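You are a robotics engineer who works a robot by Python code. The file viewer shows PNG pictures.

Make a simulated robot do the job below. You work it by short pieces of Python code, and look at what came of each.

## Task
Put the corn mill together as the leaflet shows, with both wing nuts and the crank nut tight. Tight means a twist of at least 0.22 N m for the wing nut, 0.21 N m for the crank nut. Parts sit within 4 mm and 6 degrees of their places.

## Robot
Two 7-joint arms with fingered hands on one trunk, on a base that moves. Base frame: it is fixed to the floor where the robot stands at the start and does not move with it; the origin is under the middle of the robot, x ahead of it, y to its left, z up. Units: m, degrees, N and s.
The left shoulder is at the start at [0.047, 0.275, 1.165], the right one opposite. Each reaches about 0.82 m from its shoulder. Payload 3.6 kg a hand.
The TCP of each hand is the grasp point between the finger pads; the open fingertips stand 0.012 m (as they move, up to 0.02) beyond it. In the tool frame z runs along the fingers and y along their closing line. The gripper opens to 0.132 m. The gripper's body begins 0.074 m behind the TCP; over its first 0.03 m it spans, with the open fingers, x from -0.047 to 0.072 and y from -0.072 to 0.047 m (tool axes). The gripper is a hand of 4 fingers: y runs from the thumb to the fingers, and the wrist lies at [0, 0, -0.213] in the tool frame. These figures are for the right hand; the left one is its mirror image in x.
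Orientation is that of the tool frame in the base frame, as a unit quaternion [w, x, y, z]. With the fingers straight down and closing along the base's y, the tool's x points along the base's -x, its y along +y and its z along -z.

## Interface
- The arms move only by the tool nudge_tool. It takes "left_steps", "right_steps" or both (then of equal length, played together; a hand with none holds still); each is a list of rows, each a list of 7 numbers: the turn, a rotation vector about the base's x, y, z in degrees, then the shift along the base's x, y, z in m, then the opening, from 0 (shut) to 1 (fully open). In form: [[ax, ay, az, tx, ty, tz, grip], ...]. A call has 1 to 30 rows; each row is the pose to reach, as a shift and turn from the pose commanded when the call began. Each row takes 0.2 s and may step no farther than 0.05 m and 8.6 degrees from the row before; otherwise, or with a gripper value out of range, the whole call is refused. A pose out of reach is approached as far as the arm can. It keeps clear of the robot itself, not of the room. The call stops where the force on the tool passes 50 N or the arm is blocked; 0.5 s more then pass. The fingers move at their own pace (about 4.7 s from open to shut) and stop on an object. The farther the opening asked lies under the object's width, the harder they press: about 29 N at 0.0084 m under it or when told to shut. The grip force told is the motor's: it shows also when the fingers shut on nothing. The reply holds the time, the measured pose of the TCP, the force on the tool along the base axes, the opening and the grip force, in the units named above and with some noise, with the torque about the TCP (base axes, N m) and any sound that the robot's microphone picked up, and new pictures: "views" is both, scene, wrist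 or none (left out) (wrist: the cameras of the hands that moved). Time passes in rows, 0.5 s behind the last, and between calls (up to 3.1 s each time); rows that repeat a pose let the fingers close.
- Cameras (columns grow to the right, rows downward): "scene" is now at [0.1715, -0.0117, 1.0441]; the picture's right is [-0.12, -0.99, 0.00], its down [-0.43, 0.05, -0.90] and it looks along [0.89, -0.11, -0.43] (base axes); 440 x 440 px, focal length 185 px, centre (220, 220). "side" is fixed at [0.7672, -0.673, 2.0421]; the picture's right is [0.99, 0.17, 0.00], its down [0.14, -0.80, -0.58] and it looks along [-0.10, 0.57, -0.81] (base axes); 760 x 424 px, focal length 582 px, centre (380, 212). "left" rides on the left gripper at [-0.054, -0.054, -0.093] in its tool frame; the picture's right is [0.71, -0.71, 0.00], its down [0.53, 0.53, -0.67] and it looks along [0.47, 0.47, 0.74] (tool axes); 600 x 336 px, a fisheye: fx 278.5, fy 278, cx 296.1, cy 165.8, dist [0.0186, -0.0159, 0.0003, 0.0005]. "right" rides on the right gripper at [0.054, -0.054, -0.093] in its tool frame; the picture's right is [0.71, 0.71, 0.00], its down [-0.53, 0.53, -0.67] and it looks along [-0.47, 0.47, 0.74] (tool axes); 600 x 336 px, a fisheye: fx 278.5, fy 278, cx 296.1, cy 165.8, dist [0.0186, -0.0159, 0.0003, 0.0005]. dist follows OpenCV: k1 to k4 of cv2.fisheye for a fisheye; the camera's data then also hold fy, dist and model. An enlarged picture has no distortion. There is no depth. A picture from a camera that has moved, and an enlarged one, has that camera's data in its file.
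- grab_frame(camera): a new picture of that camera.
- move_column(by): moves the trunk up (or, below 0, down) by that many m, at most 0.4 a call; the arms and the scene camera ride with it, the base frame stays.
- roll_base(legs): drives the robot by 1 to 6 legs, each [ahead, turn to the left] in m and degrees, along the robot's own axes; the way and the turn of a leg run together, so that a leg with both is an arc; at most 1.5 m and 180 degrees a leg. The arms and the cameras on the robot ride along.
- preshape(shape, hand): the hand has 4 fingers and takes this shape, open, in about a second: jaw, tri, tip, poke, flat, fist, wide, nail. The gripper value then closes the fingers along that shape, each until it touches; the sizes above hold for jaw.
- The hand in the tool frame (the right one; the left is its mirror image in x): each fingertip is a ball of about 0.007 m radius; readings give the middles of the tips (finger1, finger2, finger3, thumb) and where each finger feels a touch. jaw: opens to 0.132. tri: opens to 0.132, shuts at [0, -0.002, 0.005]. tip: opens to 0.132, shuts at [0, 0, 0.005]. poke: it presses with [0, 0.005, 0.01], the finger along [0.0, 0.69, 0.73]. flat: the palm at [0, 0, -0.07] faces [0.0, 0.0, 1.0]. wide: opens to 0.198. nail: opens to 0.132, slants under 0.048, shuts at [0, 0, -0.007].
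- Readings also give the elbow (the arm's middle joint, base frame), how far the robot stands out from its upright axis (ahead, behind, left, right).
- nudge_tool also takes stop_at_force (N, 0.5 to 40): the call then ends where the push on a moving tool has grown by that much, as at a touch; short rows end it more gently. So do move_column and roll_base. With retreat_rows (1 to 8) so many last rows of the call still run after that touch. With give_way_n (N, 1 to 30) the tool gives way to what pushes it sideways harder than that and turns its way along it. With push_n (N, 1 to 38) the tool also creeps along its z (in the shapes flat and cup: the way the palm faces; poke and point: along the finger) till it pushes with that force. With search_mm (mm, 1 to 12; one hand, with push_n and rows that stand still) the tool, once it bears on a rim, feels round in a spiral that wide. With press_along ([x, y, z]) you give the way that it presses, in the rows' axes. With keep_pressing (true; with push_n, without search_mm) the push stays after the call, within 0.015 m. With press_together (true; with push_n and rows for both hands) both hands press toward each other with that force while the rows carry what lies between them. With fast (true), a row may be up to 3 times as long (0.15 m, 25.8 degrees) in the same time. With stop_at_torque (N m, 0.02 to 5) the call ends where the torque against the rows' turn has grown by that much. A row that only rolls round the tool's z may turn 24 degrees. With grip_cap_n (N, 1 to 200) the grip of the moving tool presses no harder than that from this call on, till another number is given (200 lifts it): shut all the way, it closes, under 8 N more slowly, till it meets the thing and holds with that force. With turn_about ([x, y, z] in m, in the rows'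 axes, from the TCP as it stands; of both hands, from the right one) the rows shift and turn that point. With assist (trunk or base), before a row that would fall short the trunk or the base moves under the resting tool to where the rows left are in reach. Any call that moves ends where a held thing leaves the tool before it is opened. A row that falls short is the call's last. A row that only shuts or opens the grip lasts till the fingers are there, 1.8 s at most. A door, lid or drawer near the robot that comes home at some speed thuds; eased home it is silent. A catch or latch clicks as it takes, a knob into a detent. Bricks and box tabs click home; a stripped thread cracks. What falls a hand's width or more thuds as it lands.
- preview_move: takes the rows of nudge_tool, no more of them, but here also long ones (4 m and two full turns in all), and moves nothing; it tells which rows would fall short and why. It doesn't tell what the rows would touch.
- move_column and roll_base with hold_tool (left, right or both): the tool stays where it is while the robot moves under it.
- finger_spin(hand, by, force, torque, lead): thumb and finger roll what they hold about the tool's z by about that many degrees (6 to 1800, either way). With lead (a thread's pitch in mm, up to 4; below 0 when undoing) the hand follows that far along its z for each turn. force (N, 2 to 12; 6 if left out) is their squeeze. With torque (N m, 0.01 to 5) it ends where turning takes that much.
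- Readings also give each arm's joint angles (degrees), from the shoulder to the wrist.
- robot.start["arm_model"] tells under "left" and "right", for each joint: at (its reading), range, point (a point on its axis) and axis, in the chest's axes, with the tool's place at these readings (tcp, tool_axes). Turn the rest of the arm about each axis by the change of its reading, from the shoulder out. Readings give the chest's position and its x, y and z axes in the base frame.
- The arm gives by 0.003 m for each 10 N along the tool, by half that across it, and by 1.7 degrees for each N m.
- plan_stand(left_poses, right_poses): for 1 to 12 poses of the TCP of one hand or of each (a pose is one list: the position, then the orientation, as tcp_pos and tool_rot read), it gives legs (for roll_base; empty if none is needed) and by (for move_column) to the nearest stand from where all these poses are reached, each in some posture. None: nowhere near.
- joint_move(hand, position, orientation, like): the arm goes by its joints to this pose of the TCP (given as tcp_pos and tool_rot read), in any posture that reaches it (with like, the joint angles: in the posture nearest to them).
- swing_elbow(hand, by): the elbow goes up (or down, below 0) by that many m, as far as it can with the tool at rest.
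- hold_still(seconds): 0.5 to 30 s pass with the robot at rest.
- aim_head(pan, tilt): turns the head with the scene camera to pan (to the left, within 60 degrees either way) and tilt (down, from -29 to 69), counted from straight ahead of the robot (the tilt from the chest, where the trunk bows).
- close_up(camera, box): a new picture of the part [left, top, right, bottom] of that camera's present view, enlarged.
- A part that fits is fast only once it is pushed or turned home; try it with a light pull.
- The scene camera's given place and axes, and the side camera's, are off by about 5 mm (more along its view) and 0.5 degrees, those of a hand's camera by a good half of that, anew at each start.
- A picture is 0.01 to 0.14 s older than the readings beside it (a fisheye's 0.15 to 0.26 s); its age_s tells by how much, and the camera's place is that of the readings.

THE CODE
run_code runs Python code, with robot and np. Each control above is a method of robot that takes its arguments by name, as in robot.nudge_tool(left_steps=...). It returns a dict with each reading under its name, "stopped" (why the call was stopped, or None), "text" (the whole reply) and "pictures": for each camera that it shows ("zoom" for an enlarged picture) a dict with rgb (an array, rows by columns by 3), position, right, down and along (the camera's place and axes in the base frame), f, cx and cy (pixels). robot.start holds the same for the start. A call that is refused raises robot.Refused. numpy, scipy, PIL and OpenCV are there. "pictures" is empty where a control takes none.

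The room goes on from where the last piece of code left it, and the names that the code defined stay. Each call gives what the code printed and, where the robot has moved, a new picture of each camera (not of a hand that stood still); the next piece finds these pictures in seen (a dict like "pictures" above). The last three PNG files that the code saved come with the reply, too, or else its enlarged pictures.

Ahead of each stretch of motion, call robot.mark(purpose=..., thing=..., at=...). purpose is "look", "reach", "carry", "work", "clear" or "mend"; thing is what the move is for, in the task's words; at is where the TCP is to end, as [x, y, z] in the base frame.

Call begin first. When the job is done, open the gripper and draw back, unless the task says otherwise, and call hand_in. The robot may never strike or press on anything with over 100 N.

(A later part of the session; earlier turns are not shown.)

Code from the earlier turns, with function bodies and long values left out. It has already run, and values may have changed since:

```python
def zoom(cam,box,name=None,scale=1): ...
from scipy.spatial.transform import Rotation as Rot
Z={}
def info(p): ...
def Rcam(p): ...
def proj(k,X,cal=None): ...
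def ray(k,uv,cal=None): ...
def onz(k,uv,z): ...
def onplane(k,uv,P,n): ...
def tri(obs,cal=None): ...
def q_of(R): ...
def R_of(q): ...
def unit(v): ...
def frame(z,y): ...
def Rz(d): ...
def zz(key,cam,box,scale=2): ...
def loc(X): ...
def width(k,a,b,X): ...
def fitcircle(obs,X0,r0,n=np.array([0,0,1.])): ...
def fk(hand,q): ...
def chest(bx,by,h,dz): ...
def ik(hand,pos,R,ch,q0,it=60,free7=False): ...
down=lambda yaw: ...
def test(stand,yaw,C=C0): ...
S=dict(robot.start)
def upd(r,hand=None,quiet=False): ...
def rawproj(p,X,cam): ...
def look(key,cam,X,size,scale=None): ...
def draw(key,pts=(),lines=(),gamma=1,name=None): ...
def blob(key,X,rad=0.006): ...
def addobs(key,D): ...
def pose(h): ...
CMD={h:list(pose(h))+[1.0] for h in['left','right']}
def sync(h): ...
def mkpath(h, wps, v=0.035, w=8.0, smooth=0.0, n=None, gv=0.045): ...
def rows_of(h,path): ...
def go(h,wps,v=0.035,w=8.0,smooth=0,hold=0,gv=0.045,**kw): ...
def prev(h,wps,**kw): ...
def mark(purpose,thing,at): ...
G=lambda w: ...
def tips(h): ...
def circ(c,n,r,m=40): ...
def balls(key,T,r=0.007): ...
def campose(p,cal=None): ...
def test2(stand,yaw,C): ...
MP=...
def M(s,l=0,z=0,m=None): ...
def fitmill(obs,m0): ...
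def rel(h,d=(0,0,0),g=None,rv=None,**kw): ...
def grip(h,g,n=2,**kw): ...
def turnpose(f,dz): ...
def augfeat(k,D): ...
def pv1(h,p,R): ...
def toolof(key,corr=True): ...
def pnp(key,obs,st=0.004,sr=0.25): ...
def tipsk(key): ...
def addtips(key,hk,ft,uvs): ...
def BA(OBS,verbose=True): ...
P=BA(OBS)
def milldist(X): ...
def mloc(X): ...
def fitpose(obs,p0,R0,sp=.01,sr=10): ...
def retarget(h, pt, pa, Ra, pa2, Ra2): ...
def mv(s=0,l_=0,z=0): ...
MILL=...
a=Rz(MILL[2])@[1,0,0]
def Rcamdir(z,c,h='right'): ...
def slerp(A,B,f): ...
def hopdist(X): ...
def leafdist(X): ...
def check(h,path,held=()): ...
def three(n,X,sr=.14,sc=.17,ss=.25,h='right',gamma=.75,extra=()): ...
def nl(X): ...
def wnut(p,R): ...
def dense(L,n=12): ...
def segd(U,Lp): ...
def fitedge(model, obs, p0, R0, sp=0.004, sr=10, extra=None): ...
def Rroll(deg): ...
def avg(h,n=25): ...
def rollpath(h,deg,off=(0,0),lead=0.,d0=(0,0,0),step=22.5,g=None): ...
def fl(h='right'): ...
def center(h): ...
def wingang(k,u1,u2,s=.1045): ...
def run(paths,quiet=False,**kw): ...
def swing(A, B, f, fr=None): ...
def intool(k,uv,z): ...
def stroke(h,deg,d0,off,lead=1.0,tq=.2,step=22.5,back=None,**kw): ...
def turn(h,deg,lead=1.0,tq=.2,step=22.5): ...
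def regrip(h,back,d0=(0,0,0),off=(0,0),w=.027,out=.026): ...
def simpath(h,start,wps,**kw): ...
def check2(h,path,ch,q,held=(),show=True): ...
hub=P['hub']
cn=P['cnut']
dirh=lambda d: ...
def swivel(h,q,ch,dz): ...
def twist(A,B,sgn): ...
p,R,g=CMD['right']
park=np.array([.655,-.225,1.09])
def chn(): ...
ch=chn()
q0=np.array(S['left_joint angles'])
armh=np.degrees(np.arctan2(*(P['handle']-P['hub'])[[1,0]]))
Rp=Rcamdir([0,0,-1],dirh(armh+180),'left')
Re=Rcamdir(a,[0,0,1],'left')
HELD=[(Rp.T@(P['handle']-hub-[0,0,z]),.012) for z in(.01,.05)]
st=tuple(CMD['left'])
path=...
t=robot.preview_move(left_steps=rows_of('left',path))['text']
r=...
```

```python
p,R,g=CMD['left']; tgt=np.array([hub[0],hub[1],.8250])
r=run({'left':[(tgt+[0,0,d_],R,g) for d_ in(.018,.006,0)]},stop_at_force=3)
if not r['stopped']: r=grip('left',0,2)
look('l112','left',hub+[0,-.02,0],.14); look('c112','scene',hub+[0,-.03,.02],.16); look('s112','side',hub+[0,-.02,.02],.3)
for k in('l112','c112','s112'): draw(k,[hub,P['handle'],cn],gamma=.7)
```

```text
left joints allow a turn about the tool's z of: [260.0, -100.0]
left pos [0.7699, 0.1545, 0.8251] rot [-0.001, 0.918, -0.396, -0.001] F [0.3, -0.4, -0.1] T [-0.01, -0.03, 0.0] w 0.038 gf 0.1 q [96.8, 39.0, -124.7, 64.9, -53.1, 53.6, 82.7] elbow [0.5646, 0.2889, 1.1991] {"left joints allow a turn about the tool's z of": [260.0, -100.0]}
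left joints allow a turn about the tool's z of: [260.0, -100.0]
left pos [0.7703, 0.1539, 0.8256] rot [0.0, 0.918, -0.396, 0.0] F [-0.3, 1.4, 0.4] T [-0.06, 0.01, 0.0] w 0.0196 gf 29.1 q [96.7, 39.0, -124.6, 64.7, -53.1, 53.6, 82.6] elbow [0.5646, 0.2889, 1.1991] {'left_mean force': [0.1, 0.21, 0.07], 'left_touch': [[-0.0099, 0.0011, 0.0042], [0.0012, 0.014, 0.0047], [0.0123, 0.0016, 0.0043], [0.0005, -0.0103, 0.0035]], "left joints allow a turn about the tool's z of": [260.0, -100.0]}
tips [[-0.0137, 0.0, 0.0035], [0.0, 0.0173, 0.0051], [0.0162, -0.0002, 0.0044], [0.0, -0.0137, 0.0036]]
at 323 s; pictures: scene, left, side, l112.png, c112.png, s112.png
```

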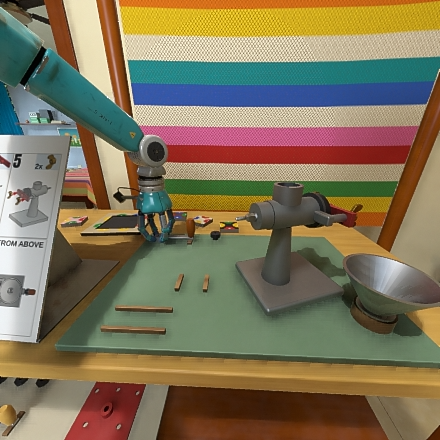

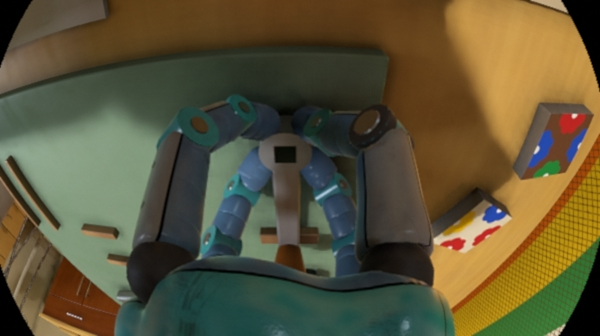

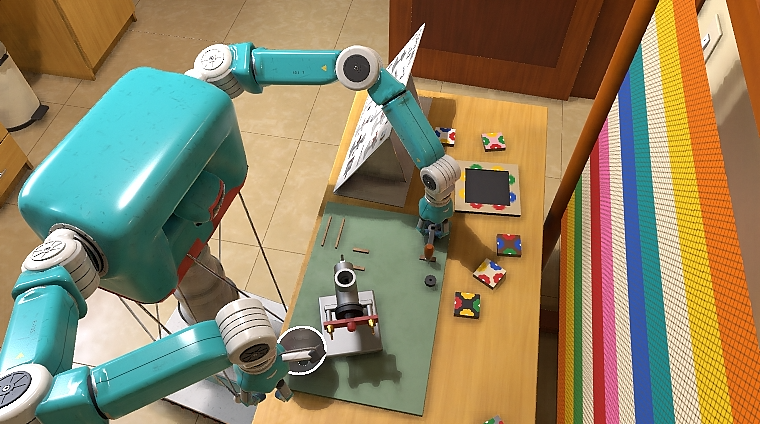

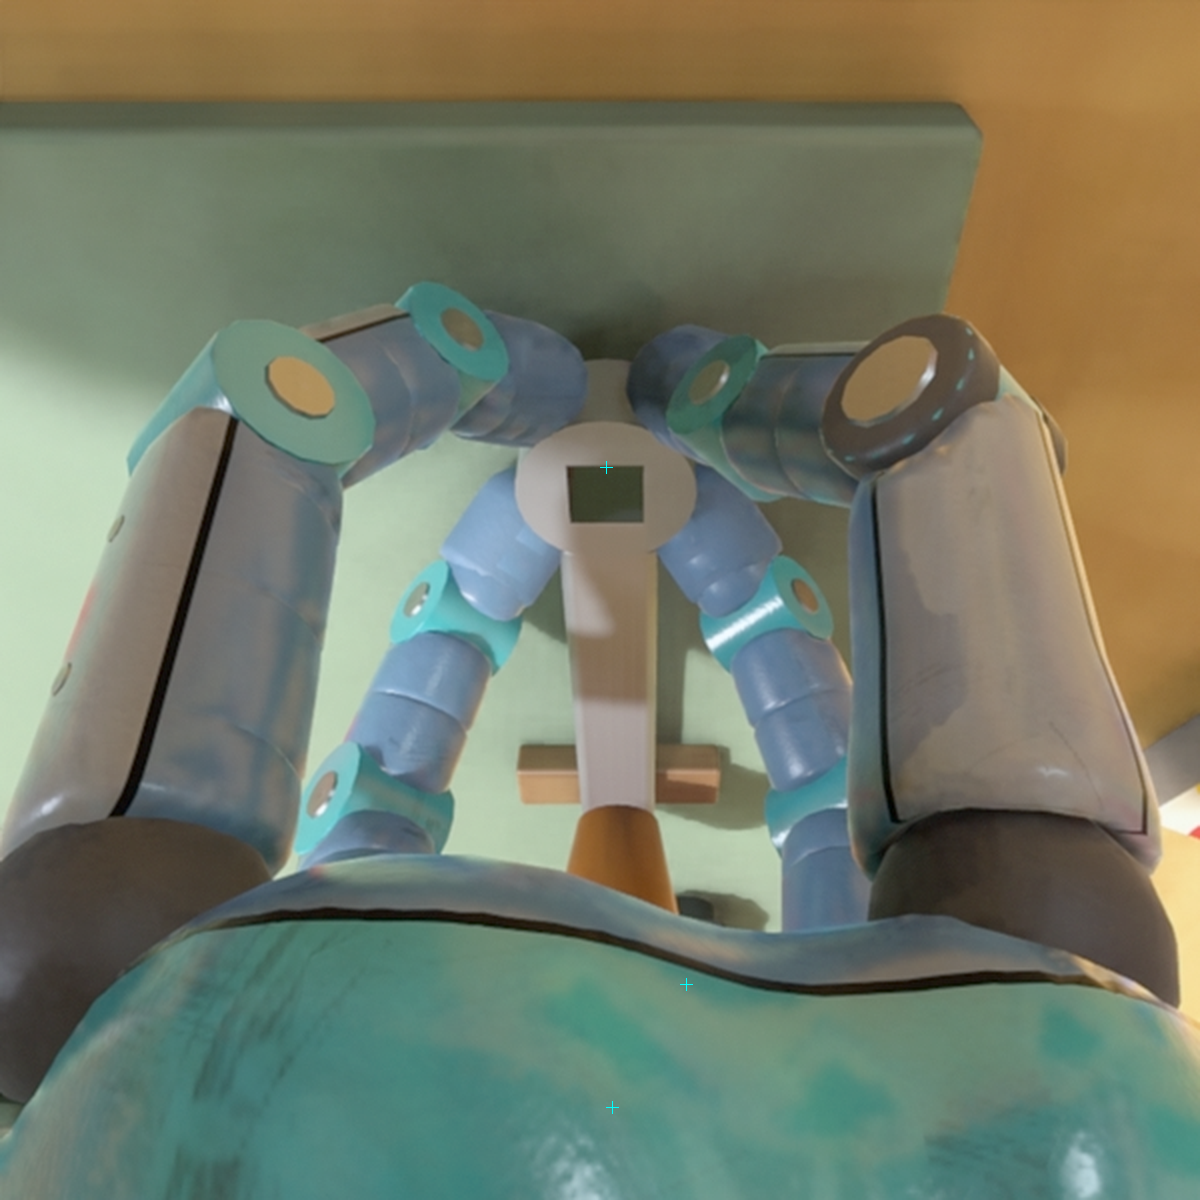

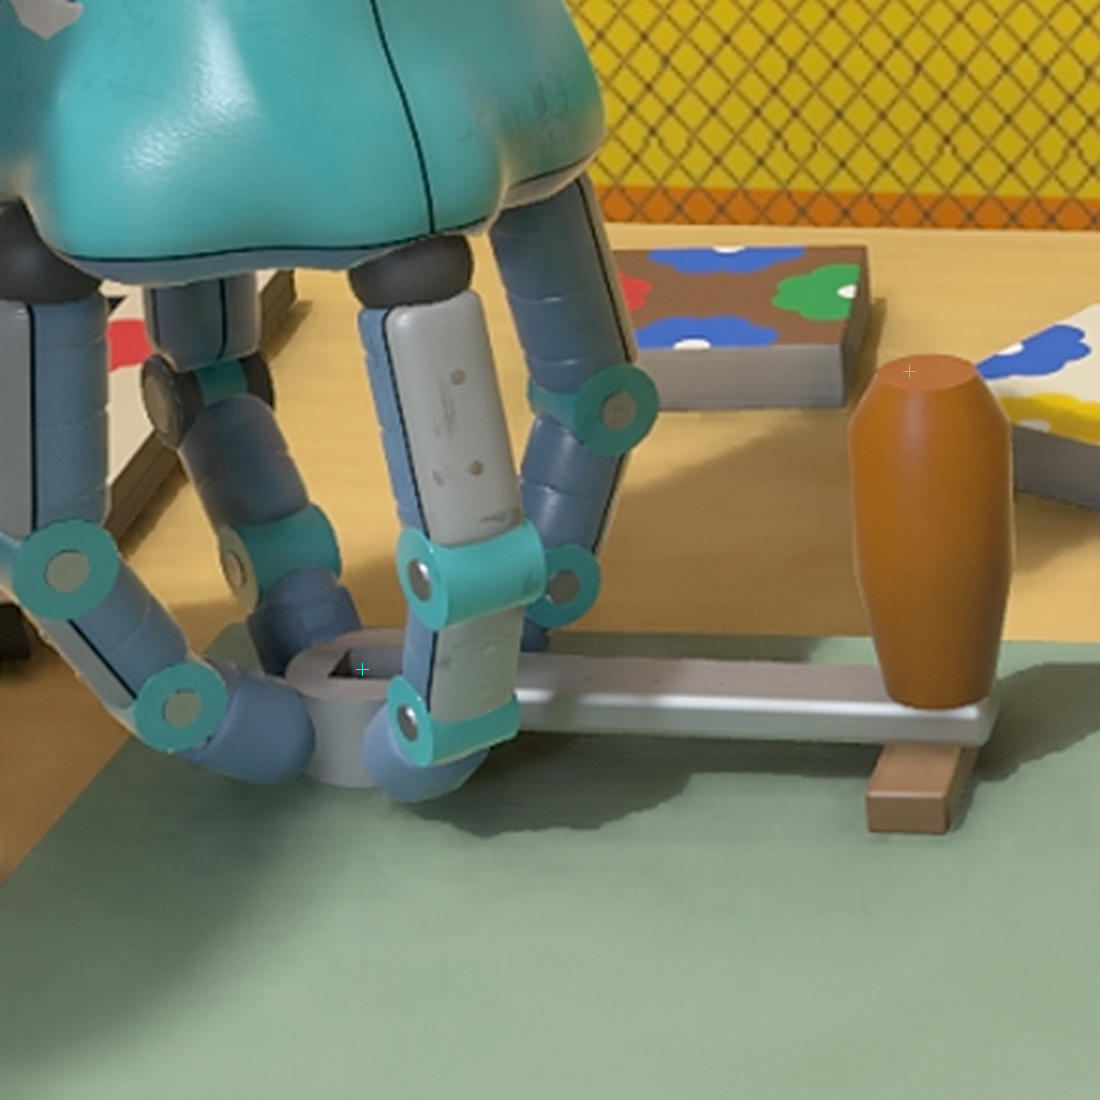

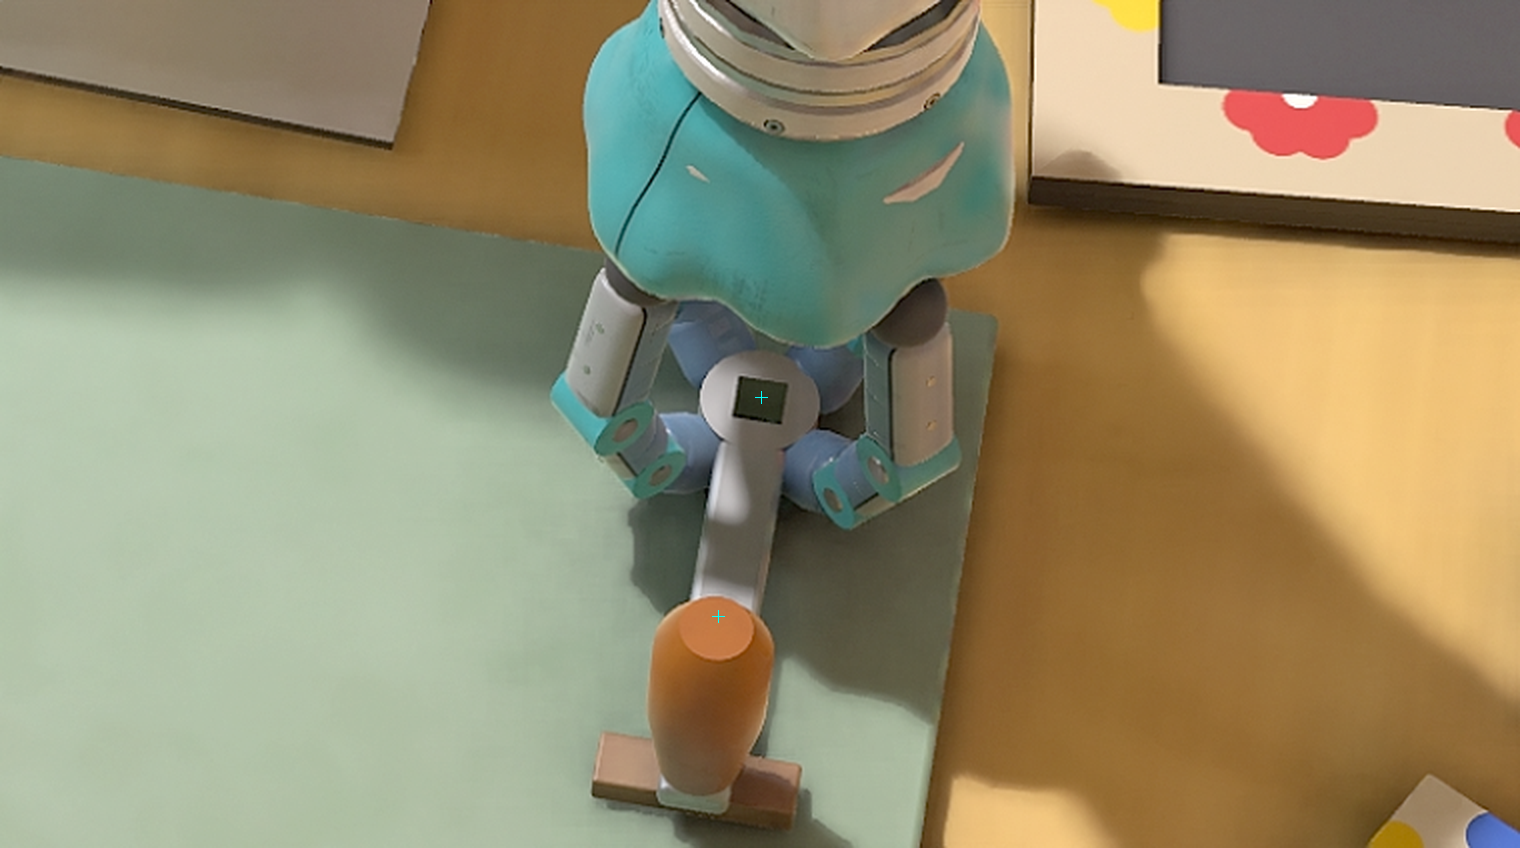

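```python
ch=chn(); q0=np.array(S['left_joint angles']); p,R,g=CMD['left']
def jpath(h,qa,qb,n,g=0.):
    out=[]
    for t in np.linspace(0,1,n+1)[1:]:
        t_,Rc,pts,_=fk(h,qa+(qb-qa)*t); out.append((ch[0]+ch[1]@t_,ch[1]@Rc,g))
    return out
def checkq(h,qa,qb,n,held):
    res=[]
    for t in np.linspace(0,1,n+1):
        q=qa+(qb-qa)*t; t_,Rc,pts,_=fk(h,q); print(np.round(ch[0]+ch[1]@t_,3),end=' '); check2(h,[(ch[0]+ch[1]@t_,ch[1]@Rc,0)],ch,q,held)
lift=mkpath('left',[(p+[0,0,.03],R,None),(p+[-.02,-.06,.11],R@Rz(25),None)]); qa=check2('left',lift,ch,q0,HELD)
qb=ik('left',M(-.125,0,.01),Re,ch,[80,50,-118,122,-75,-50,-78])[0]; print(np.round(qb))
checkq('left',qa,qb,8,HELD)
```

```text
4 rows err 0.0 {('held', 'mat'): (0.037, 0), ('hand', 'mat'): (0.045, 0), ('arm', 'leaf'): (0.04, 0)} 
   q end [ 108.   40. -119.   71.  -54.   64.   66.] min [ 100.   40. -124.   67.  -54.   56.   66.] max [ 108.   41. -119.   71.  -53.   64.   82.] elbow [0.55 0.28 1.26]
[  82.   60. -120.  127.  -76.  -51.  -78.]
[0.75  0.095 0.935] 1 rows err 0.0 {} 
   q end [ 108.   40. -119.   71.  -54.   64.   66.] min [ 108.   40. -119.   71.  -54.   64.   66.] max [ 108.   40. -119.   71.  -54.   64.   66.] elbow [0.55 0.28 1.26]
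[0.746 0.079 0.896] 1 rows err 0.0 {} 
   q end [ 105.   42. -119.   78.  -57.   50.   48.] min [ 105.   42. -119.   78.  -57.   50.   48.] max [ 105.   42. -119.   78.  -57.   50.   48.] elbow [0.56 0.29 1.25]
[0.733 0.06  0.868] 1 rows err 0.0 {('held', 'mat'): (0.047, 0), ('arm', 'leaf'): (0.03, 0)} 
   q end [ 101.   45. -119.   85.  -59.   35.   30.] min [ 101.   45. -119.   85.  -59.   35.   30.] max [ 101.   45. -119.   85.  -59.   35.   30.] elbow [0.56 0.31 1.23]
[0.711 0.04  0.851] 1 rows err 0.0 {('held', 'mat'): (0.019, 0), ('hand', 'mat'): (0.032, 0), ('wrist', 'leaf'): (0.037, 0), ('arm', 'leaf'): (-0.002, 0)} 
   q end [  98.   47. -119.   92.  -62.   21.   12.] min [  98.   47. -119.   92.  -62.   21.   12.] max [  98.   47. -119.   92.  -62.   21.   12.] elbow [0.56 0.33 1.22]
[0.684 0.021 0.848] 1 rows err 0.0 {('held', 'mat'): (-0.002, 0), ('hand', 'mat'): (0.023, 0), ('wrist', 'leaf'): (0.018, 0), ('arm', 'leaf'): (-0.02, 0)} 
   q end [  95.   50. -119.   99.  -65.    7.   -6.] min [  95.   50. -119.   99.  -65.    7.   -6.] max [  95.   50. -119.   99.  -65.    7.   -6.] elbow [0.56 0.35 1.2 ]
[0.653 0.005 0.859] 1 rows err 0.0 {('held', 'mat'): (-0.012, 0), ('hand', 'mat'): (0.027, 0), ('wrist', 'leaf'): (-0.0, 0), ('arm', 'leaf'): (-0.018, 0)} 
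   q end [  92.   53. -120.  106.  -68.   -8.  -24.] min [  92.   53. -120.  106.  -68.   -8.  -24.] max [  92.   53. -120.  106.  -68.   -8.  -24.] elbow [0.55 0.37 1.19]
[ 0.622 -0.005  0.882] 1 rows err 0.0 {('held', 'mat'): (-0.007, 0), ('hand', 'mill'): (0.045, 0), ('hand', 'mat'): (0.042, 0), ('wrist', 'leaf'): (-0.012, 0), ('arm', 'leaf'): (-0.01, 0)} 
   q end [  88.   55. -120.  113.  -71.  -22.  -42.] min [  88.   55. -120.  113.  -71.  -22.  -42.] max [  88.   55. -120.  113.  -71.  -22.  -42.] elbow [0.55 0.38 1.18]
[ 0.593 -0.005  0.917] 1 rows err 0.0 {('held', 'mat'): (0.015, 0), ('hand', 'mill'): (0.048, 0), ('wrist', 'leaf'): (-0.007, 0), ('arm', 'leaf'): (0.008, 0)} 
   q end [  85.   58. -120.  120.  -74.  -36.  -60.] min [  85.   58. -120.  120.  -74.  -36.  -60.] max [  85.   58. -120.  120.  -74.  -36.  -60.] elbow [0.54 0.4  1.17]
[0.568 0.006 0.96 ] 1 rows err 0.0 {('wrist', 'leaf'): (0.016, 0), ('arm', 'leaf'): (0.031, 0)} 
   q end [  82.   60. -120.  127.  -76.  -51.  -78.] min [  82.   60. -120.  127.  -76.  -51.  -78.] max [  82.   60. -120.  127.  -76.  -51.  -78.] elbow [0.53 0.42 1.16]
at 323 s; pictures: none, as the robot has not moved
```

```python
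def zpath(R0,zs,tws):
    # orientations reached by swinging tool z through zs, with these total rolls
    out=[];A=R0
    for z,tw in zip(zs,tws):
        z=unit(z); ax=np.cross(A[:,2],z); n=np.linalg.norm(ax)
        if n>1e-9: A=Rot.from_rotvec(ax/n*np.arctan2(n,A[:,2]@z)).as_matrix()@A
        out.append(A@Rz(tw))
    return out
zs=[[0,0,-1],[-.1,-.2,-1],[-.22,-.65,-.7],[-.02,-.93,-.33],a+[0,0,-.04]]
Rl=zpath(R,zs,[0]*5); tw=np.degrees(Rot.from_matrix(Rl[-1].T@Re).as_rotvec()[2]); tw=tw-360 if tw>0 else tw; print(tw)
for fr in([0,.15,.5,.82,1],[0,.1,.4,.75,1]):
  Rl=zpath(R,zs,np.array(fr)*tw)
  wp=[(p+[0,0,.03],R,None),((.745,.08,.935),Rl[1],None),((.665,0.0,.985),Rl[2],None),((.595,-.005,.995),Rl[3],None),(M(-.118,0,.012),Rl[4],None),(M(-.112,0,.002),Re,None)]
  path=mkpath('left',wp,v=.03,w=8.2,smooth=2); q2=check2('left',path,ch,q0,HELD)
  check2('left',[(M(-.065),Re,0)],ch,q2,HELD)
  q=q0
  for i,x in enumerate(path):
      q=ik('left',x[0],x[1],ch,q)[0]
      if i%4==0: print(np.round(x[0],3),np.round(q))
```

```text
-175.7106902092525
27 rows err 0.0001 {('held', 'mat'): (0.029, 0), ('hand', 'mat'): (0.037, 0), ('wrist', 'leaf'): (-0.021, 19), ('arm', 'leaf'): (-0.006, 19)} 
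   q end [ 22.  50. -47. 124.  33.  -4. 151.] min [  22.   40. -124.   67.  -53.   -6.   84.] max [107.  69. -47. 126.  37.  62. 164.] elbow [0.4  0.47 0.95]
1 rows err 0.0001 {('held', 'mill'): (0.03, 0), ('held', 'mat'): (0.044, 0), ('hand', 'mill'): (0.007, 0), ('wrist', 'leaf'): (0.035, 0), ('arm', 'leaf'): (0.026, 0)} 
   q end [ 27.  42. -48. 119.  32.  -8. 150.] min [ 27.  42. -48. 119.  32.  -8. 150.] max [ 27.  42. -48. 119.  32.  -8. 150.] elbow [0.42 0.42 0.93]
[0.768 0.148 0.851] [ 100.   40. -124.   67.  -53.   55.   84.]
[0.743 0.083 0.93 ] [ 106.   42. -120.   69.  -39.   60.  107.]
[0.707 0.042 0.959] [ 106.   44. -118.   72.  -24.   60.  128.]
[0.67  0.007 0.981] [ 107.   51. -117.   85.  -11.   47.  149.]
[ 0.635 -0.002  0.989] [ 102.   58. -114.   99.    4.   35.  161.]
[ 0.6   -0.004  0.993] [  89.   67. -103.  115.   22.   18.  164.]
[ 0.578 -0.002  0.972] [ 41.  62. -60. 125.  37.  -1. 152.]
27 rows err 0.0001 {('held', 'mat'): (0.03, 0), ('hand', 'mat'): (0.038, 0), ('wrist', 'leaf'): (-0.022, 18), ('arm', 'leaf'): (-0.007, 18)} 
   q end [ 22.  50. -47. 124.  36.  -5. 147.] min [  22.   40. -124.   67.  -53.   -6.   84.] max [106.  69. -47. 126.  38.  62. 154.] elbow [0.4  0.47 0.95]
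1 rows err 0.0001 {('held', 'mill'): (0.03, 0), ('held', 'mat'): (0.044, 0), ('hand', 'mill'): (0.007, 0), ('wrist', 'leaf'): (0.035, 0), ('arm', 'leaf'): (0.027, 0)} 
   q end [ 26.  41. -48. 119.  35.  -9. 146.] min [ 26.  41. -48. 119.  35.  -9. 146.] max [ 26.  41. -48. 119.  35.  -9. 146.] elbow [0.42 0.42 0.93]
[0.768 0.147 0.852] [ 100.   40. -124.   67.  -53.   55.   84.]
[0.741 0.08  0.932] [ 106.   42. -119.   69.  -39.   61.  100.]
[0.699 0.034 0.964] [ 105.   47. -115.   75.  -24.   58.  121.]
[0.658 0.001 0.985] [ 104.   54. -114.   90.  -10.   43.  140.]
[ 0.624 -0.003  0.991] [  98.   61. -110.  103.    6.   31.  151.]
[ 0.594 -0.004  0.991] [ 80.  68. -95. 118.  25.  13. 153.]
[ 0.577 -0.002  0.97 ] [ 38.  61. -58. 125.  38.  -1. 147.]
at 323 s; pictures: none, as the robot has not moved
```

```python
def carry(p,R,Re,sg,bias,fr,end,x0=.545):
    zs=[[0,0,-1],[0,0,-1],[bias*.3+.08,-.25,-.96],[bias+.22,-.67,-.7],[.3+bias*.3,-.92,-.22],a]
    Rl=zpath(R,zs,[0]*6); tw=np.degrees(Rot.from_matrix(Rl[-1].T@Re).as_rotvec()[2]); tw=tw if tw*sg>0 or not sg else tw+360*sg
    Rl=zpath(R,zs,np.array(fr)*tw); W=[None,None,(x0+.02,.085,1.15),(x0-.025,.14,1.10),(.508,.185,1.01)]
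    wp=[(p+[0,0,.03],R,None),((.70,min(.07,p[1]),.94),Rl[1],None)]+[(np.array(W[i])+Rl[i][:,2]*.213,Rl[i],None) for i in(2,3,4)]+[(end,Re,None)]
    return wp,tw
for sg,bias,fr in((1,0,[0,.35,.8,.95,1,1]),(1,-.3,[0,.35,.8,.95,1,1]),(-1,0,[0,.15,.35,.6,.9,1]),(-1,-.3,[0,.15,.35,.6,.9,1]),(-1,-.5,[0,.15,.35,.6,.9,1])):
    wp,tw=carry(p,R,Re,sg,bias,fr,M(-.112,0,.002)); path=mkpath('left',wp,v=.03,w=8.2,smooth=2); print(sg,bias,round(tw)); q2=check2('left',path,ch,q0,HELD)
    pp=mkpath('left',wp,v=.03,w=8.2,smooth=2,n=30); rows=np.array(rows_of('left',pp))
    for i in range(1,30):
        v=rows[i,:3]; n=np.linalg.norm(v); alt=v*(1-360/n) if n>1 else v
        if np.linalg.norm(alt-rows[i-1,:3])<np.linalg.norm(v-rows[i-1,:3]): rows[i,:3]=alt
    print('   ',robot.preview_move(left_steps=rows.tolist())['text'].split('\n')[0][:250])
```

```text
1 0 160
28 rows err 0.0001 {('held', 'mat'): (0.026, 0), ('hand', 'mill'): (0.047, 22), ('hand', 'mat'): (0.034, 0), ('wrist', 'leaf'): (0.014, 27), ('arm', 'leaf'): (0.029, 27)} 
   q end [  23.   51.  -48.  125. -164.    4.  -12.] min [  23.   40. -125.   67. -164.    4.  -12.] max [113.  65. -48. 134. -53.  61.  84.] elbow [0.41 0.47 0.95]
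    every row is in reach
1 -0.3 174
30 rows err 0.0002 {('held', 'mat'): (0.026, 0), ('hand', 'mat'): (0.034, 0), ('wrist', 'leaf'): (0.014, 29), ('arm', 'leaf'): (0.029, 29)} 
   q end [  23.   51.  -48.  125. -164.    4.  -12.] min [  23.   40. -125.   67. -164.    4.  -20.] max [111.  66. -48. 134. -53.  61.  84.] elbow [0.41 0.47 0.95]
    every row is in reach
-1 0 -200
29 rows err 0.0001 {('held', 'mat'): (0.029, 0), ('hand', 'mill'): (0.046, 17), ('hand', 'mat'): (0.037, 0), ('wrist', 'leaf'): (0.014, 28), ('arm', 'leaf'): (0.029, 28)} 
   q end [ 24.  51. -49. 125.  12.  -4. 172.] min [  24.   35. -143.   68.  -53.  -19.   84.] max [136.  67. -49. 131.  12.  55. 172.] elbow [0.41 0.47 0.96]
    every row is in reach
-1 -0.3 -186
29 rows err 0.0002 {('held', 'mill'): (0.041, 11), ('held', 'mat'): (0.028, 0), ('hand', 'mat'): (0.036, 0), ('wrist', 'leaf'): (0.014, 28), ('arm', 'leaf'): (0.029, 28)} 
   q end [ 24.  51. -49. 125.  12.  -4. 172.] min [  24.   38. -137.   68.  -53.  -13.   84.] max [132.  67. -49. 131.  12.  55. 172.] elbow [0.41 0.47 0.96]
    every row is in reach
-1 -0.5 -177
29 rows err 0.0001 {('held', 'mill'): (0.034, 11), ('held', 'mat'): (0.029, 0), ('hand', 'mat'): (0.036, 0), ('wrist', 'leaf'): (0.014, 28), ('arm', 'leaf'): (0.029, 28)} 
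   q end [ 24.  51. -49. 125.  12.  -4. 172.] min [  24.   38. -134.   68.  -53.  -10.   84.] max [131.  67. -49. 131.  12.  55. 172.] elbow [0.41 0.47 0.96]
    every row is in reach
at 323 s; pictures: scene, side
```

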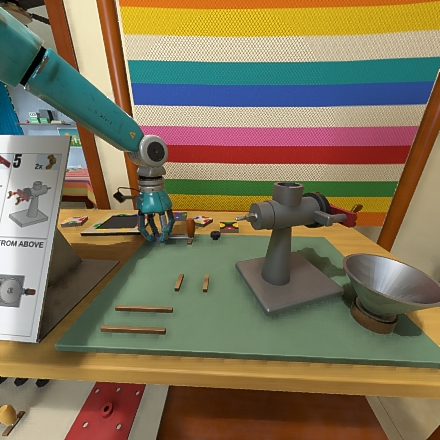

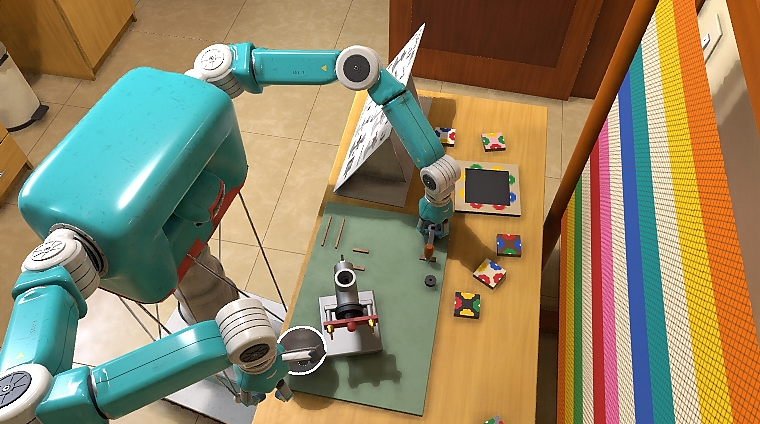

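```python
_md=milldist
def milldist(X):
    q=Rz(-MILL[2])@(X-M(0)); return min(_md(X),np.hypot(max(0,-.083-q[0],q[0]+.05),max(0,np.hypot(q[1],q[2])-.004)))
def prevw(h,path):
    idx=np.unique(np.round(np.linspace(0,len(path)-1,min(30,len(path)))).astype(int)); rows=np.array(rows_of(h,[path[i] for i in idx]))
    for i in range(1,len(rows)):
        v=rows[i,:3]; n=np.linalg.norm(v); alt=v*(1-360/n) if n>1 else v
        if np.linalg.norm(alt-rows[i-1,:3])<np.linalg.norm(v-rows[i-1,:3]): rows[i,:3]=alt
    t=robot.preview_move(**{h+'_steps':rows.tolist()})['text'].split('\n')[0][:300]; print('   ',t); return t.startswith('every')
HELD2=HELD+[((0,0,.008),.014)]
for sg,bias,fr in((-1,-.5,[0,0,.1,.4,.8,1]),(-1,-.4,[0,.05,.2,.45,.75,1]),(-1,-.5,[0,0,.0,.2,.6,1]),(1,0,[0,.5,1.1,1.2,1.15,1])):
    wp,tw=carry(p,R,Re,sg,bias,fr,M(-.110,0,.002)); path=mkpath('left',wp,v=.03,w=8.2,smooth=2); print(sg,bias,round(tw)); q2=check2('left',path,ch,q0,HELD2); prevw('left',path)
    check2('left',[(M(s_),Re,0) for s_ in(-.1,-.09,-.08,-.068)],ch,q2,HELD)
```

```text
-1 -0.5 -177
33 rows err 0.0001 {('held', 'mill'): (-0.002, 10), ('held', 'mat'): (0.019, 0), ('hand', 'mill'): (0.022, 31), ('hand', 'mat'): (0.036, 0), ('wrist', 'leaf'): (0.014, 32), ('arm', 'leaf'): (0.029, 32)} 
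   q end [ 24.  51. -49. 124.  12.  -4. 172.] min [  24.   40. -127.   68.  -53.   -9.   84.] max [125.  67. -49. 131.  12.  56. 172.] elbow [0.41 0.47 0.96]
    every row is in reach
4 rows err 0.0 {('held', 'mill'): (0.033, 3), ('held', 'mat'): (0.044, 0), ('hand', 'mill'): (-0.02, 3), ('wrist', 'leaf'): (0.017, 0), ('arm', 'leaf'): (0.026, 3)} 
   q end [ 29.  44. -51. 119.  12.  -7. 171.] min [ 25.  44. -51. 119.  12.  -7. 171.] max [ 29.  49. -50. 123.  12.  -5. 172.] elbow [0.43 0.43 0.94]
-1 -0.4 -182
32 rows err 0.0001 {('held', 'mill'): (-0.008, 14), ('held', 'mat'): (0.019, 0), ('hand', 'mill'): (0.021, 28), ('hand', 'mat'): (0.036, 0), ('wrist', 'leaf'): (0.014, 31), ('arm', 'leaf'): (0.029, 31)} 
   q end [ 24.  51. -49. 124.  12.  -4. 172.] min [  24.   40. -132.   68.  -53.  -12.   84.] max [129.  67. -49. 131.  12.  55. 172.] elbow [0.41 0.47 0.96]
    every row is in reach
4 rows err 0.0 {('held', 'mill'): (0.033, 3), ('held', 'mat'): (0.044, 0), ('hand', 'mill'): (-0.02, 3), ('wrist', 'leaf'): (0.017, 0), ('arm', 'leaf'): (0.026, 3)} 
   q end [ 29.  44. -51. 119.  12.  -7. 171.] min [ 25.  44. -51. 119.  12.  -7. 171.] max [ 29.  49. -50. 123.  12.  -5. 172.] elbow [0.43 0.43 0.94]
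-1 -0.5 -177
36 rows err 0.0 {('held', 'mill'): (-0.005, 9), ('held', 'mat'): (0.019, 0), ('hand', 'mill'): (0.022, 34), ('hand', 'mat'): (0.036, 0), ('wrist', 'leaf'): (0.014, 34), ('arm', 'leaf'): (0.029, 34)} 
   q end [ 24.  51. -49. 124.  12.  -4. 172.] min [  24.   40. -125.   68.  -55.  -11.   84.] max [123.  67. -49. 131.  12.  56. 172.] elbow [0.41 0.47 0.96]
    every row is in reach
4 rows err 0.0 {('held', 'mill'): (0.033, 3), ('held', 'mat'): (0.044, 0), ('hand', 'mill'): (-0.02, 3), ('wrist', 'leaf'): (0.017, 0), ('arm', 'leaf'): (0.026, 3)} 
   q end [ 29.  44. -51. 119.  12.  -7. 171.] min [ 25.  44. -51. 119.  12.  -7. 171.] max [ 29.  49. -50. 123.  12.  -5. 172.] elbow [0.43 0.43 0.94]
1 0 160
35 rows err 0.0001 {('held', 'mill'): (0.003, 31), ('held', 'mat'): (0.016, 0), ('hand', 'mill'): (0.02, 31), ('hand', 'mat'): (0.033, 0), ('wrist', 'leaf'): (0.014, 34), ('arm', 'leaf'): (0.029, 34)} 
   q end [  24.   51.  -48.  124. -162.    4.  -14.] min [  24.   40. -125.   67. -164.    4.  -38.] max [110.  65. -48. 134. -53.  63.  83.] elbow [0.41 0.47 0.95]
    every row is in reach
4 rows err 0.0 {('held', 'mill'): (0.033, 3), ('held', 'mat'): (0.044, 0), ('hand', 'mill'): (-0.02, 3), ('wrist', 'leaf'): (0.017, 0), ('arm', 'leaf'): (0.026, 3)} 
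   q end [  28.   44.  -51.  119. -163.    7.  -15.] min [  25.   44.  -51.  119. -163.    5.  -15.] max [  28.   49.  -49.  123. -162.    7.  -14.] elbow [0.43 0.43 0.94]
at 323 s; pictures: scene, side
```

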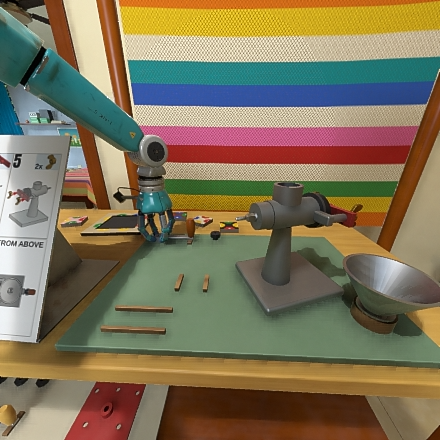

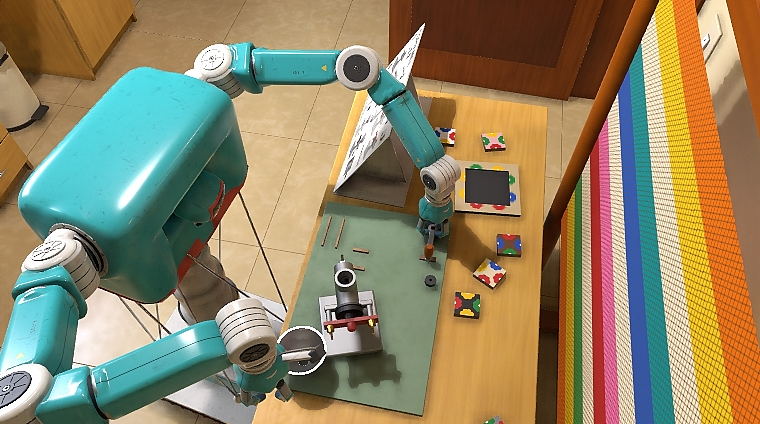

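```python
wp,tw=carry(p,R,Re,1,-.1,[0,.35,.8,.95,1,1],M(-.109,0,.002))
wp.insert(-1,(M(-.116,0,.0),slerp(wp[-2][1],Re,.8),None))
path=[(p+[0,0,.008],R,0.)]+mkpath('left',wp,v=.03,w=8.2,smooth=2); q2=check2('left',path,ch,q0,HELD2)
dmin=min(milldist(x[0]+x[1]@np.array(c_))-r_ for x in path for c_,r_ in HELD2+[((.016,0,.005),.008),((-.016,0,.005),.008),((0,.016,.005),.008),((0,-.016,.005),.008)]); print(dmin,[mloc(x[0]) for x in path[-8:]])
if prevw('left',path) and dmin>.003:
    mark('carry','crank',M(-.068))
    r=run({'left':path})
    look('l113','left',M(-.07),.16); look('c113','scene',M(-.085,0,-.035),.17); look('s113','side',M(-.08),.25)
    for k in('l113','c113','s113'): draw(k,[M(*v) for v in MP.values()]+[M(-.083)],gamma=.7)
```

```text
29 rows err 0.0001 {('held', 'mill'): (0.004, 28), ('held', 'mat'): (0.002, 0), ('hand', 'mill'): (0.021, 28), ('hand', 'mat'): (0.019, 0), ('wrist', 'leaf'): (0.015, 28), ('arm', 'leaf'): (0.022, 0)} 
   q end [  24.   51.  -49.  124. -164.    4.  -12.] min [  24.   39. -125.   65. -164.    4.  -12.] max [112.  65. -49. 134. -53.  61.  84.] elbow [0.41 0.46 0.95]
0.004000000000000002 [array([-127. ,  -14.2,   -3.4]), array([-122. ,  -19.3,   -2. ]), array([-117.9,  -19.9,    0.5]), array([-114.3,  -17.2,    3.8]), array([-111.4,  -13.3,    6.8]), array([-109.9,   -9. ,    7.9]), array([-109.4,   -4.5,    5.9]), array([-109.,   -0.,    2.])]
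    every row is in reach
left joints allow a turn about the tool's z of: [160.0, -270.0]
left pos [0.5744, -0.0116, 0.9533] rot [0.371, 0.164, 0.687, -0.603] F [-0.4, -0.4, -0.9] T [0.0, -0.04, -0.01] w 0.0195 gf 29.3 q [23.9, 50.8, -48.5, 124.5, -165.0, 4.6, -10.8] elbow [0.4096, 0.4651, 0.9537] {'left_touch': [[-0.0112, 0.0014, 0.004], [0.0006, 0.014, 0.0041], [0.0126, 0.0018, 0.0035], [-0.0001, -0.0094, 0.0033]], "left joints allow a turn about the tool's z of": [160.0, -270.0]}
at 329 s; pictures: scene, left, side, l113.png, c113.png, s113.png
```

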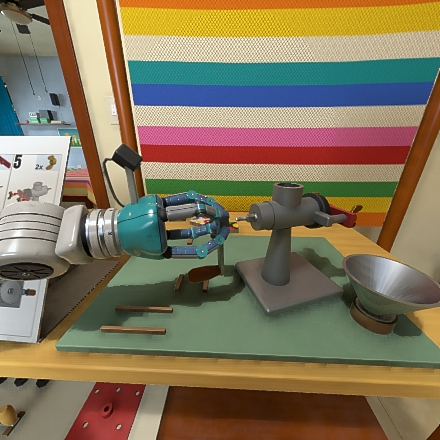

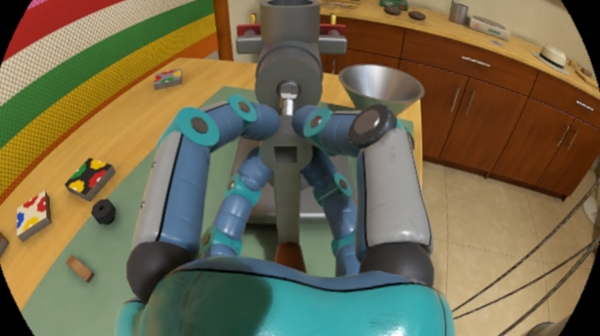

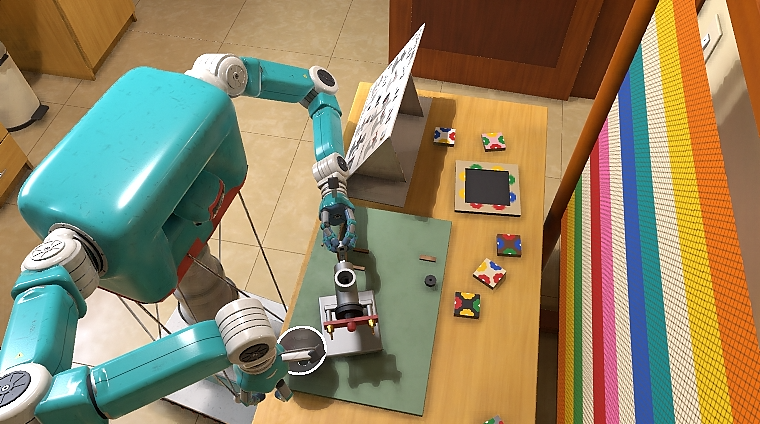

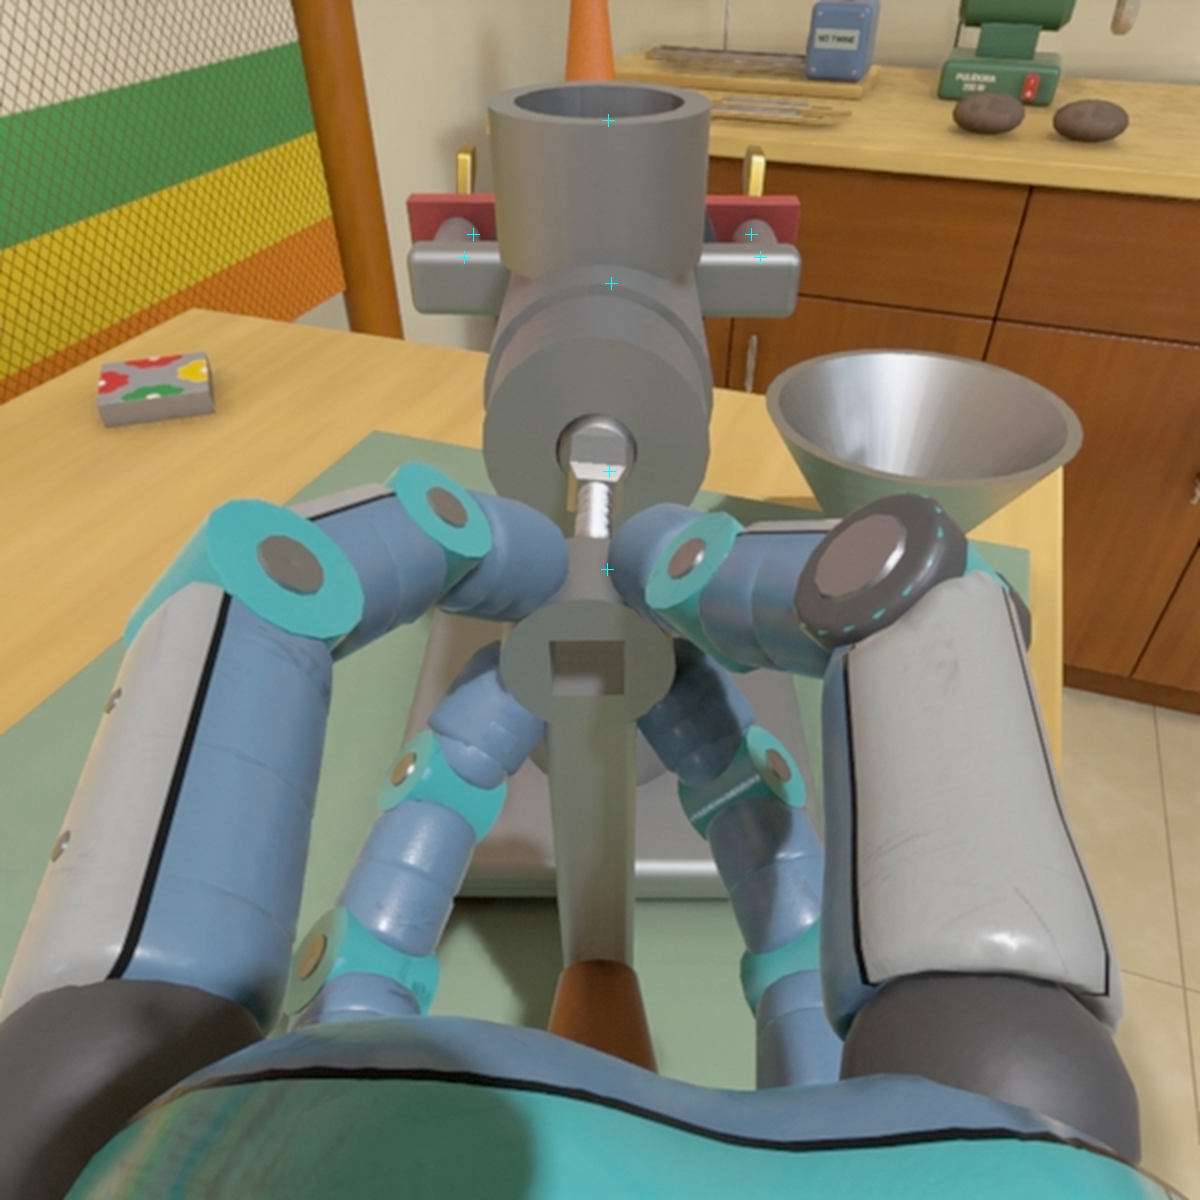

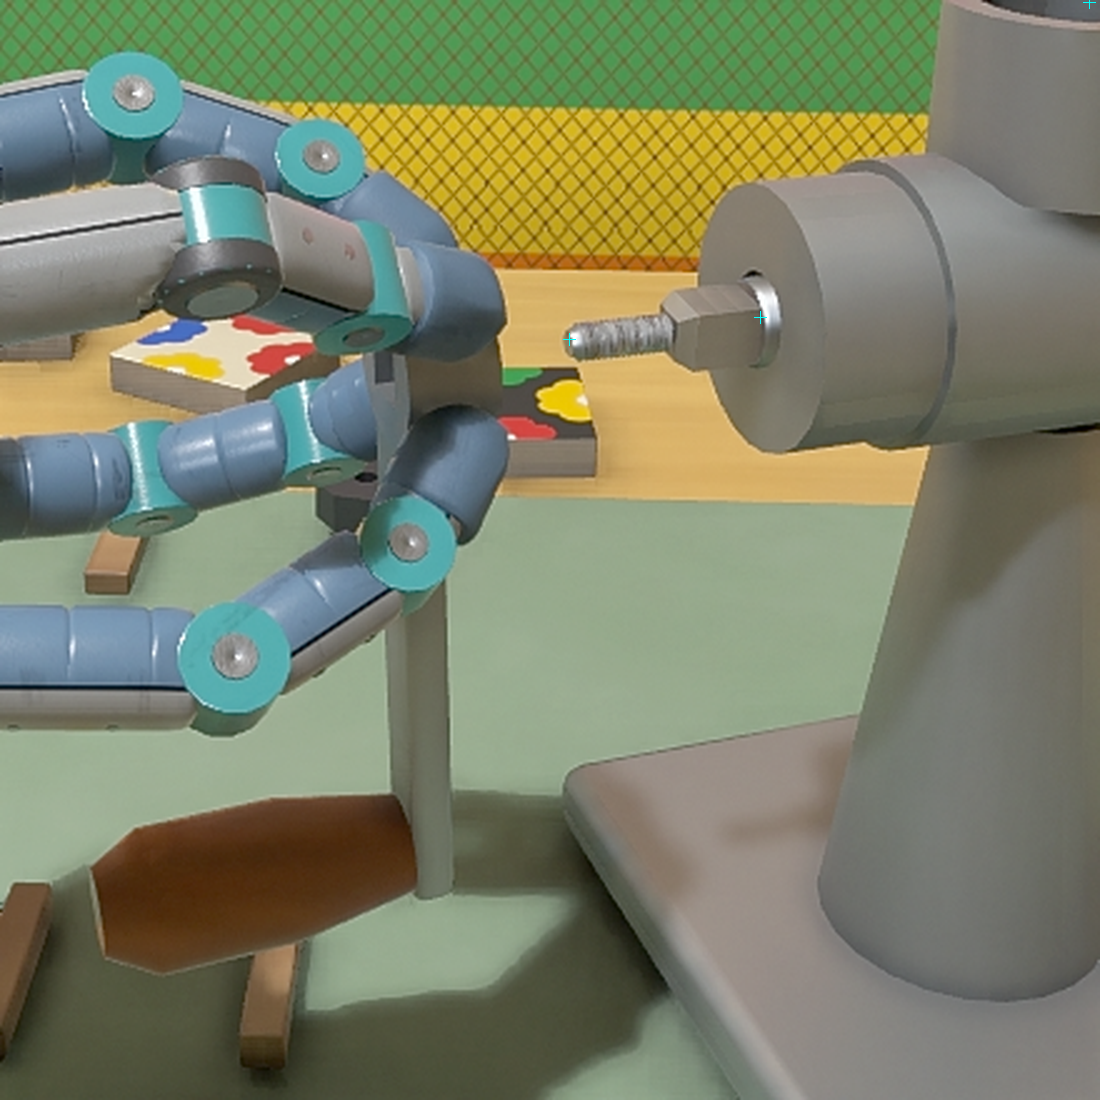

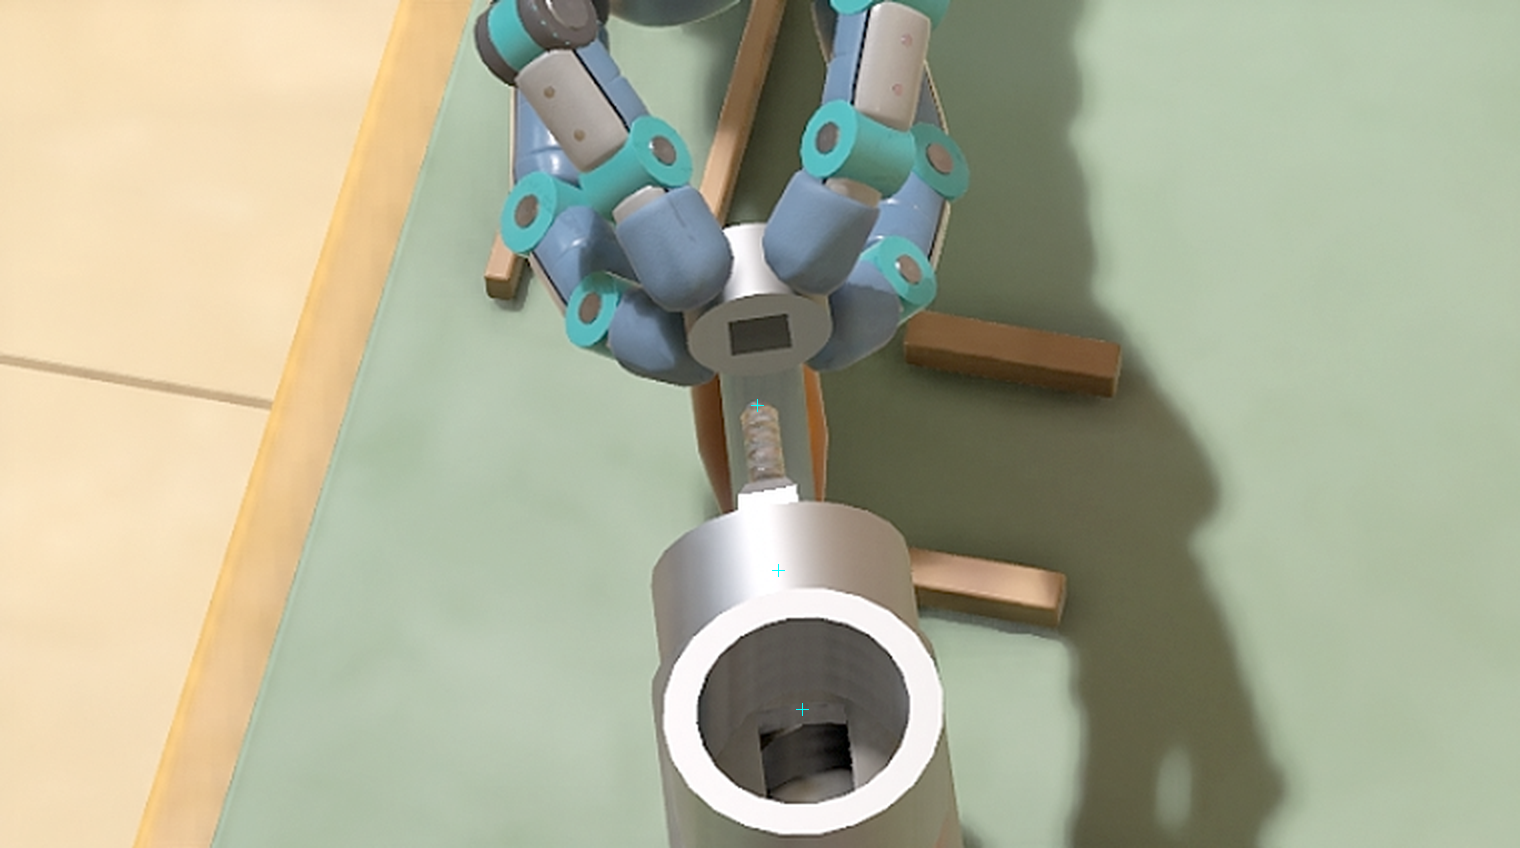

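```python
def sq(p,R,z,w): return np.array([p+R@[x*w/2,y*w/2,z] for x,y in((1,1),(-1,1),(-1,-1),(1,-1),(1,1))])
def crank(p,R): return [circ(p,R[:,2],.012),circ(p+R[:,2]*.0145,R[:,2],.012),sq(p,R,0,.0106),sq(p,R,.0145,.0106),circ(p+R@[0,-.0847,.064],R[:,2],.007)]
def aug(p,R): return [sq(p,R,0,.010),sq(p,R,.012,.010),sq(p,R,.014,.007),circ(p+R[:,2]*.0285,R[:,2],.003),circ(p+R[:,2]*.030,R[:,2],.002)]
Rc0=np.array([np.cross([0,0,1],-a),[0,0,1],-a]).T
pnp('l113',[(M(0,0,.0455),(600,102)),(M(-.052),(596,450)),(M(.0743,.042),(457,238)),(M(.0743,-.042),(752,240))],sr=.5)
look('c114','scene',M(-.082,0,-.003),.07); look('l114','left',M(-.085),.06); Z['l114']['grp']='Gl113'; look('s114','side',M(-.08),.2)
for k in('c114','l114','s114'): draw(k,[],crank(M(-.096,0,-.001),Rc0)+aug(M(-.053),Rc0),gamma=.7)
```

```text
pnp l113 [-2.9  3.1 -0.3] [0.48 0.54 0.03] res [-0.2 -0.3  0.2  0.   0.   0.1  0.   0.1]
at 329 s; pictures: c114.png, l114.png, s114.png
```

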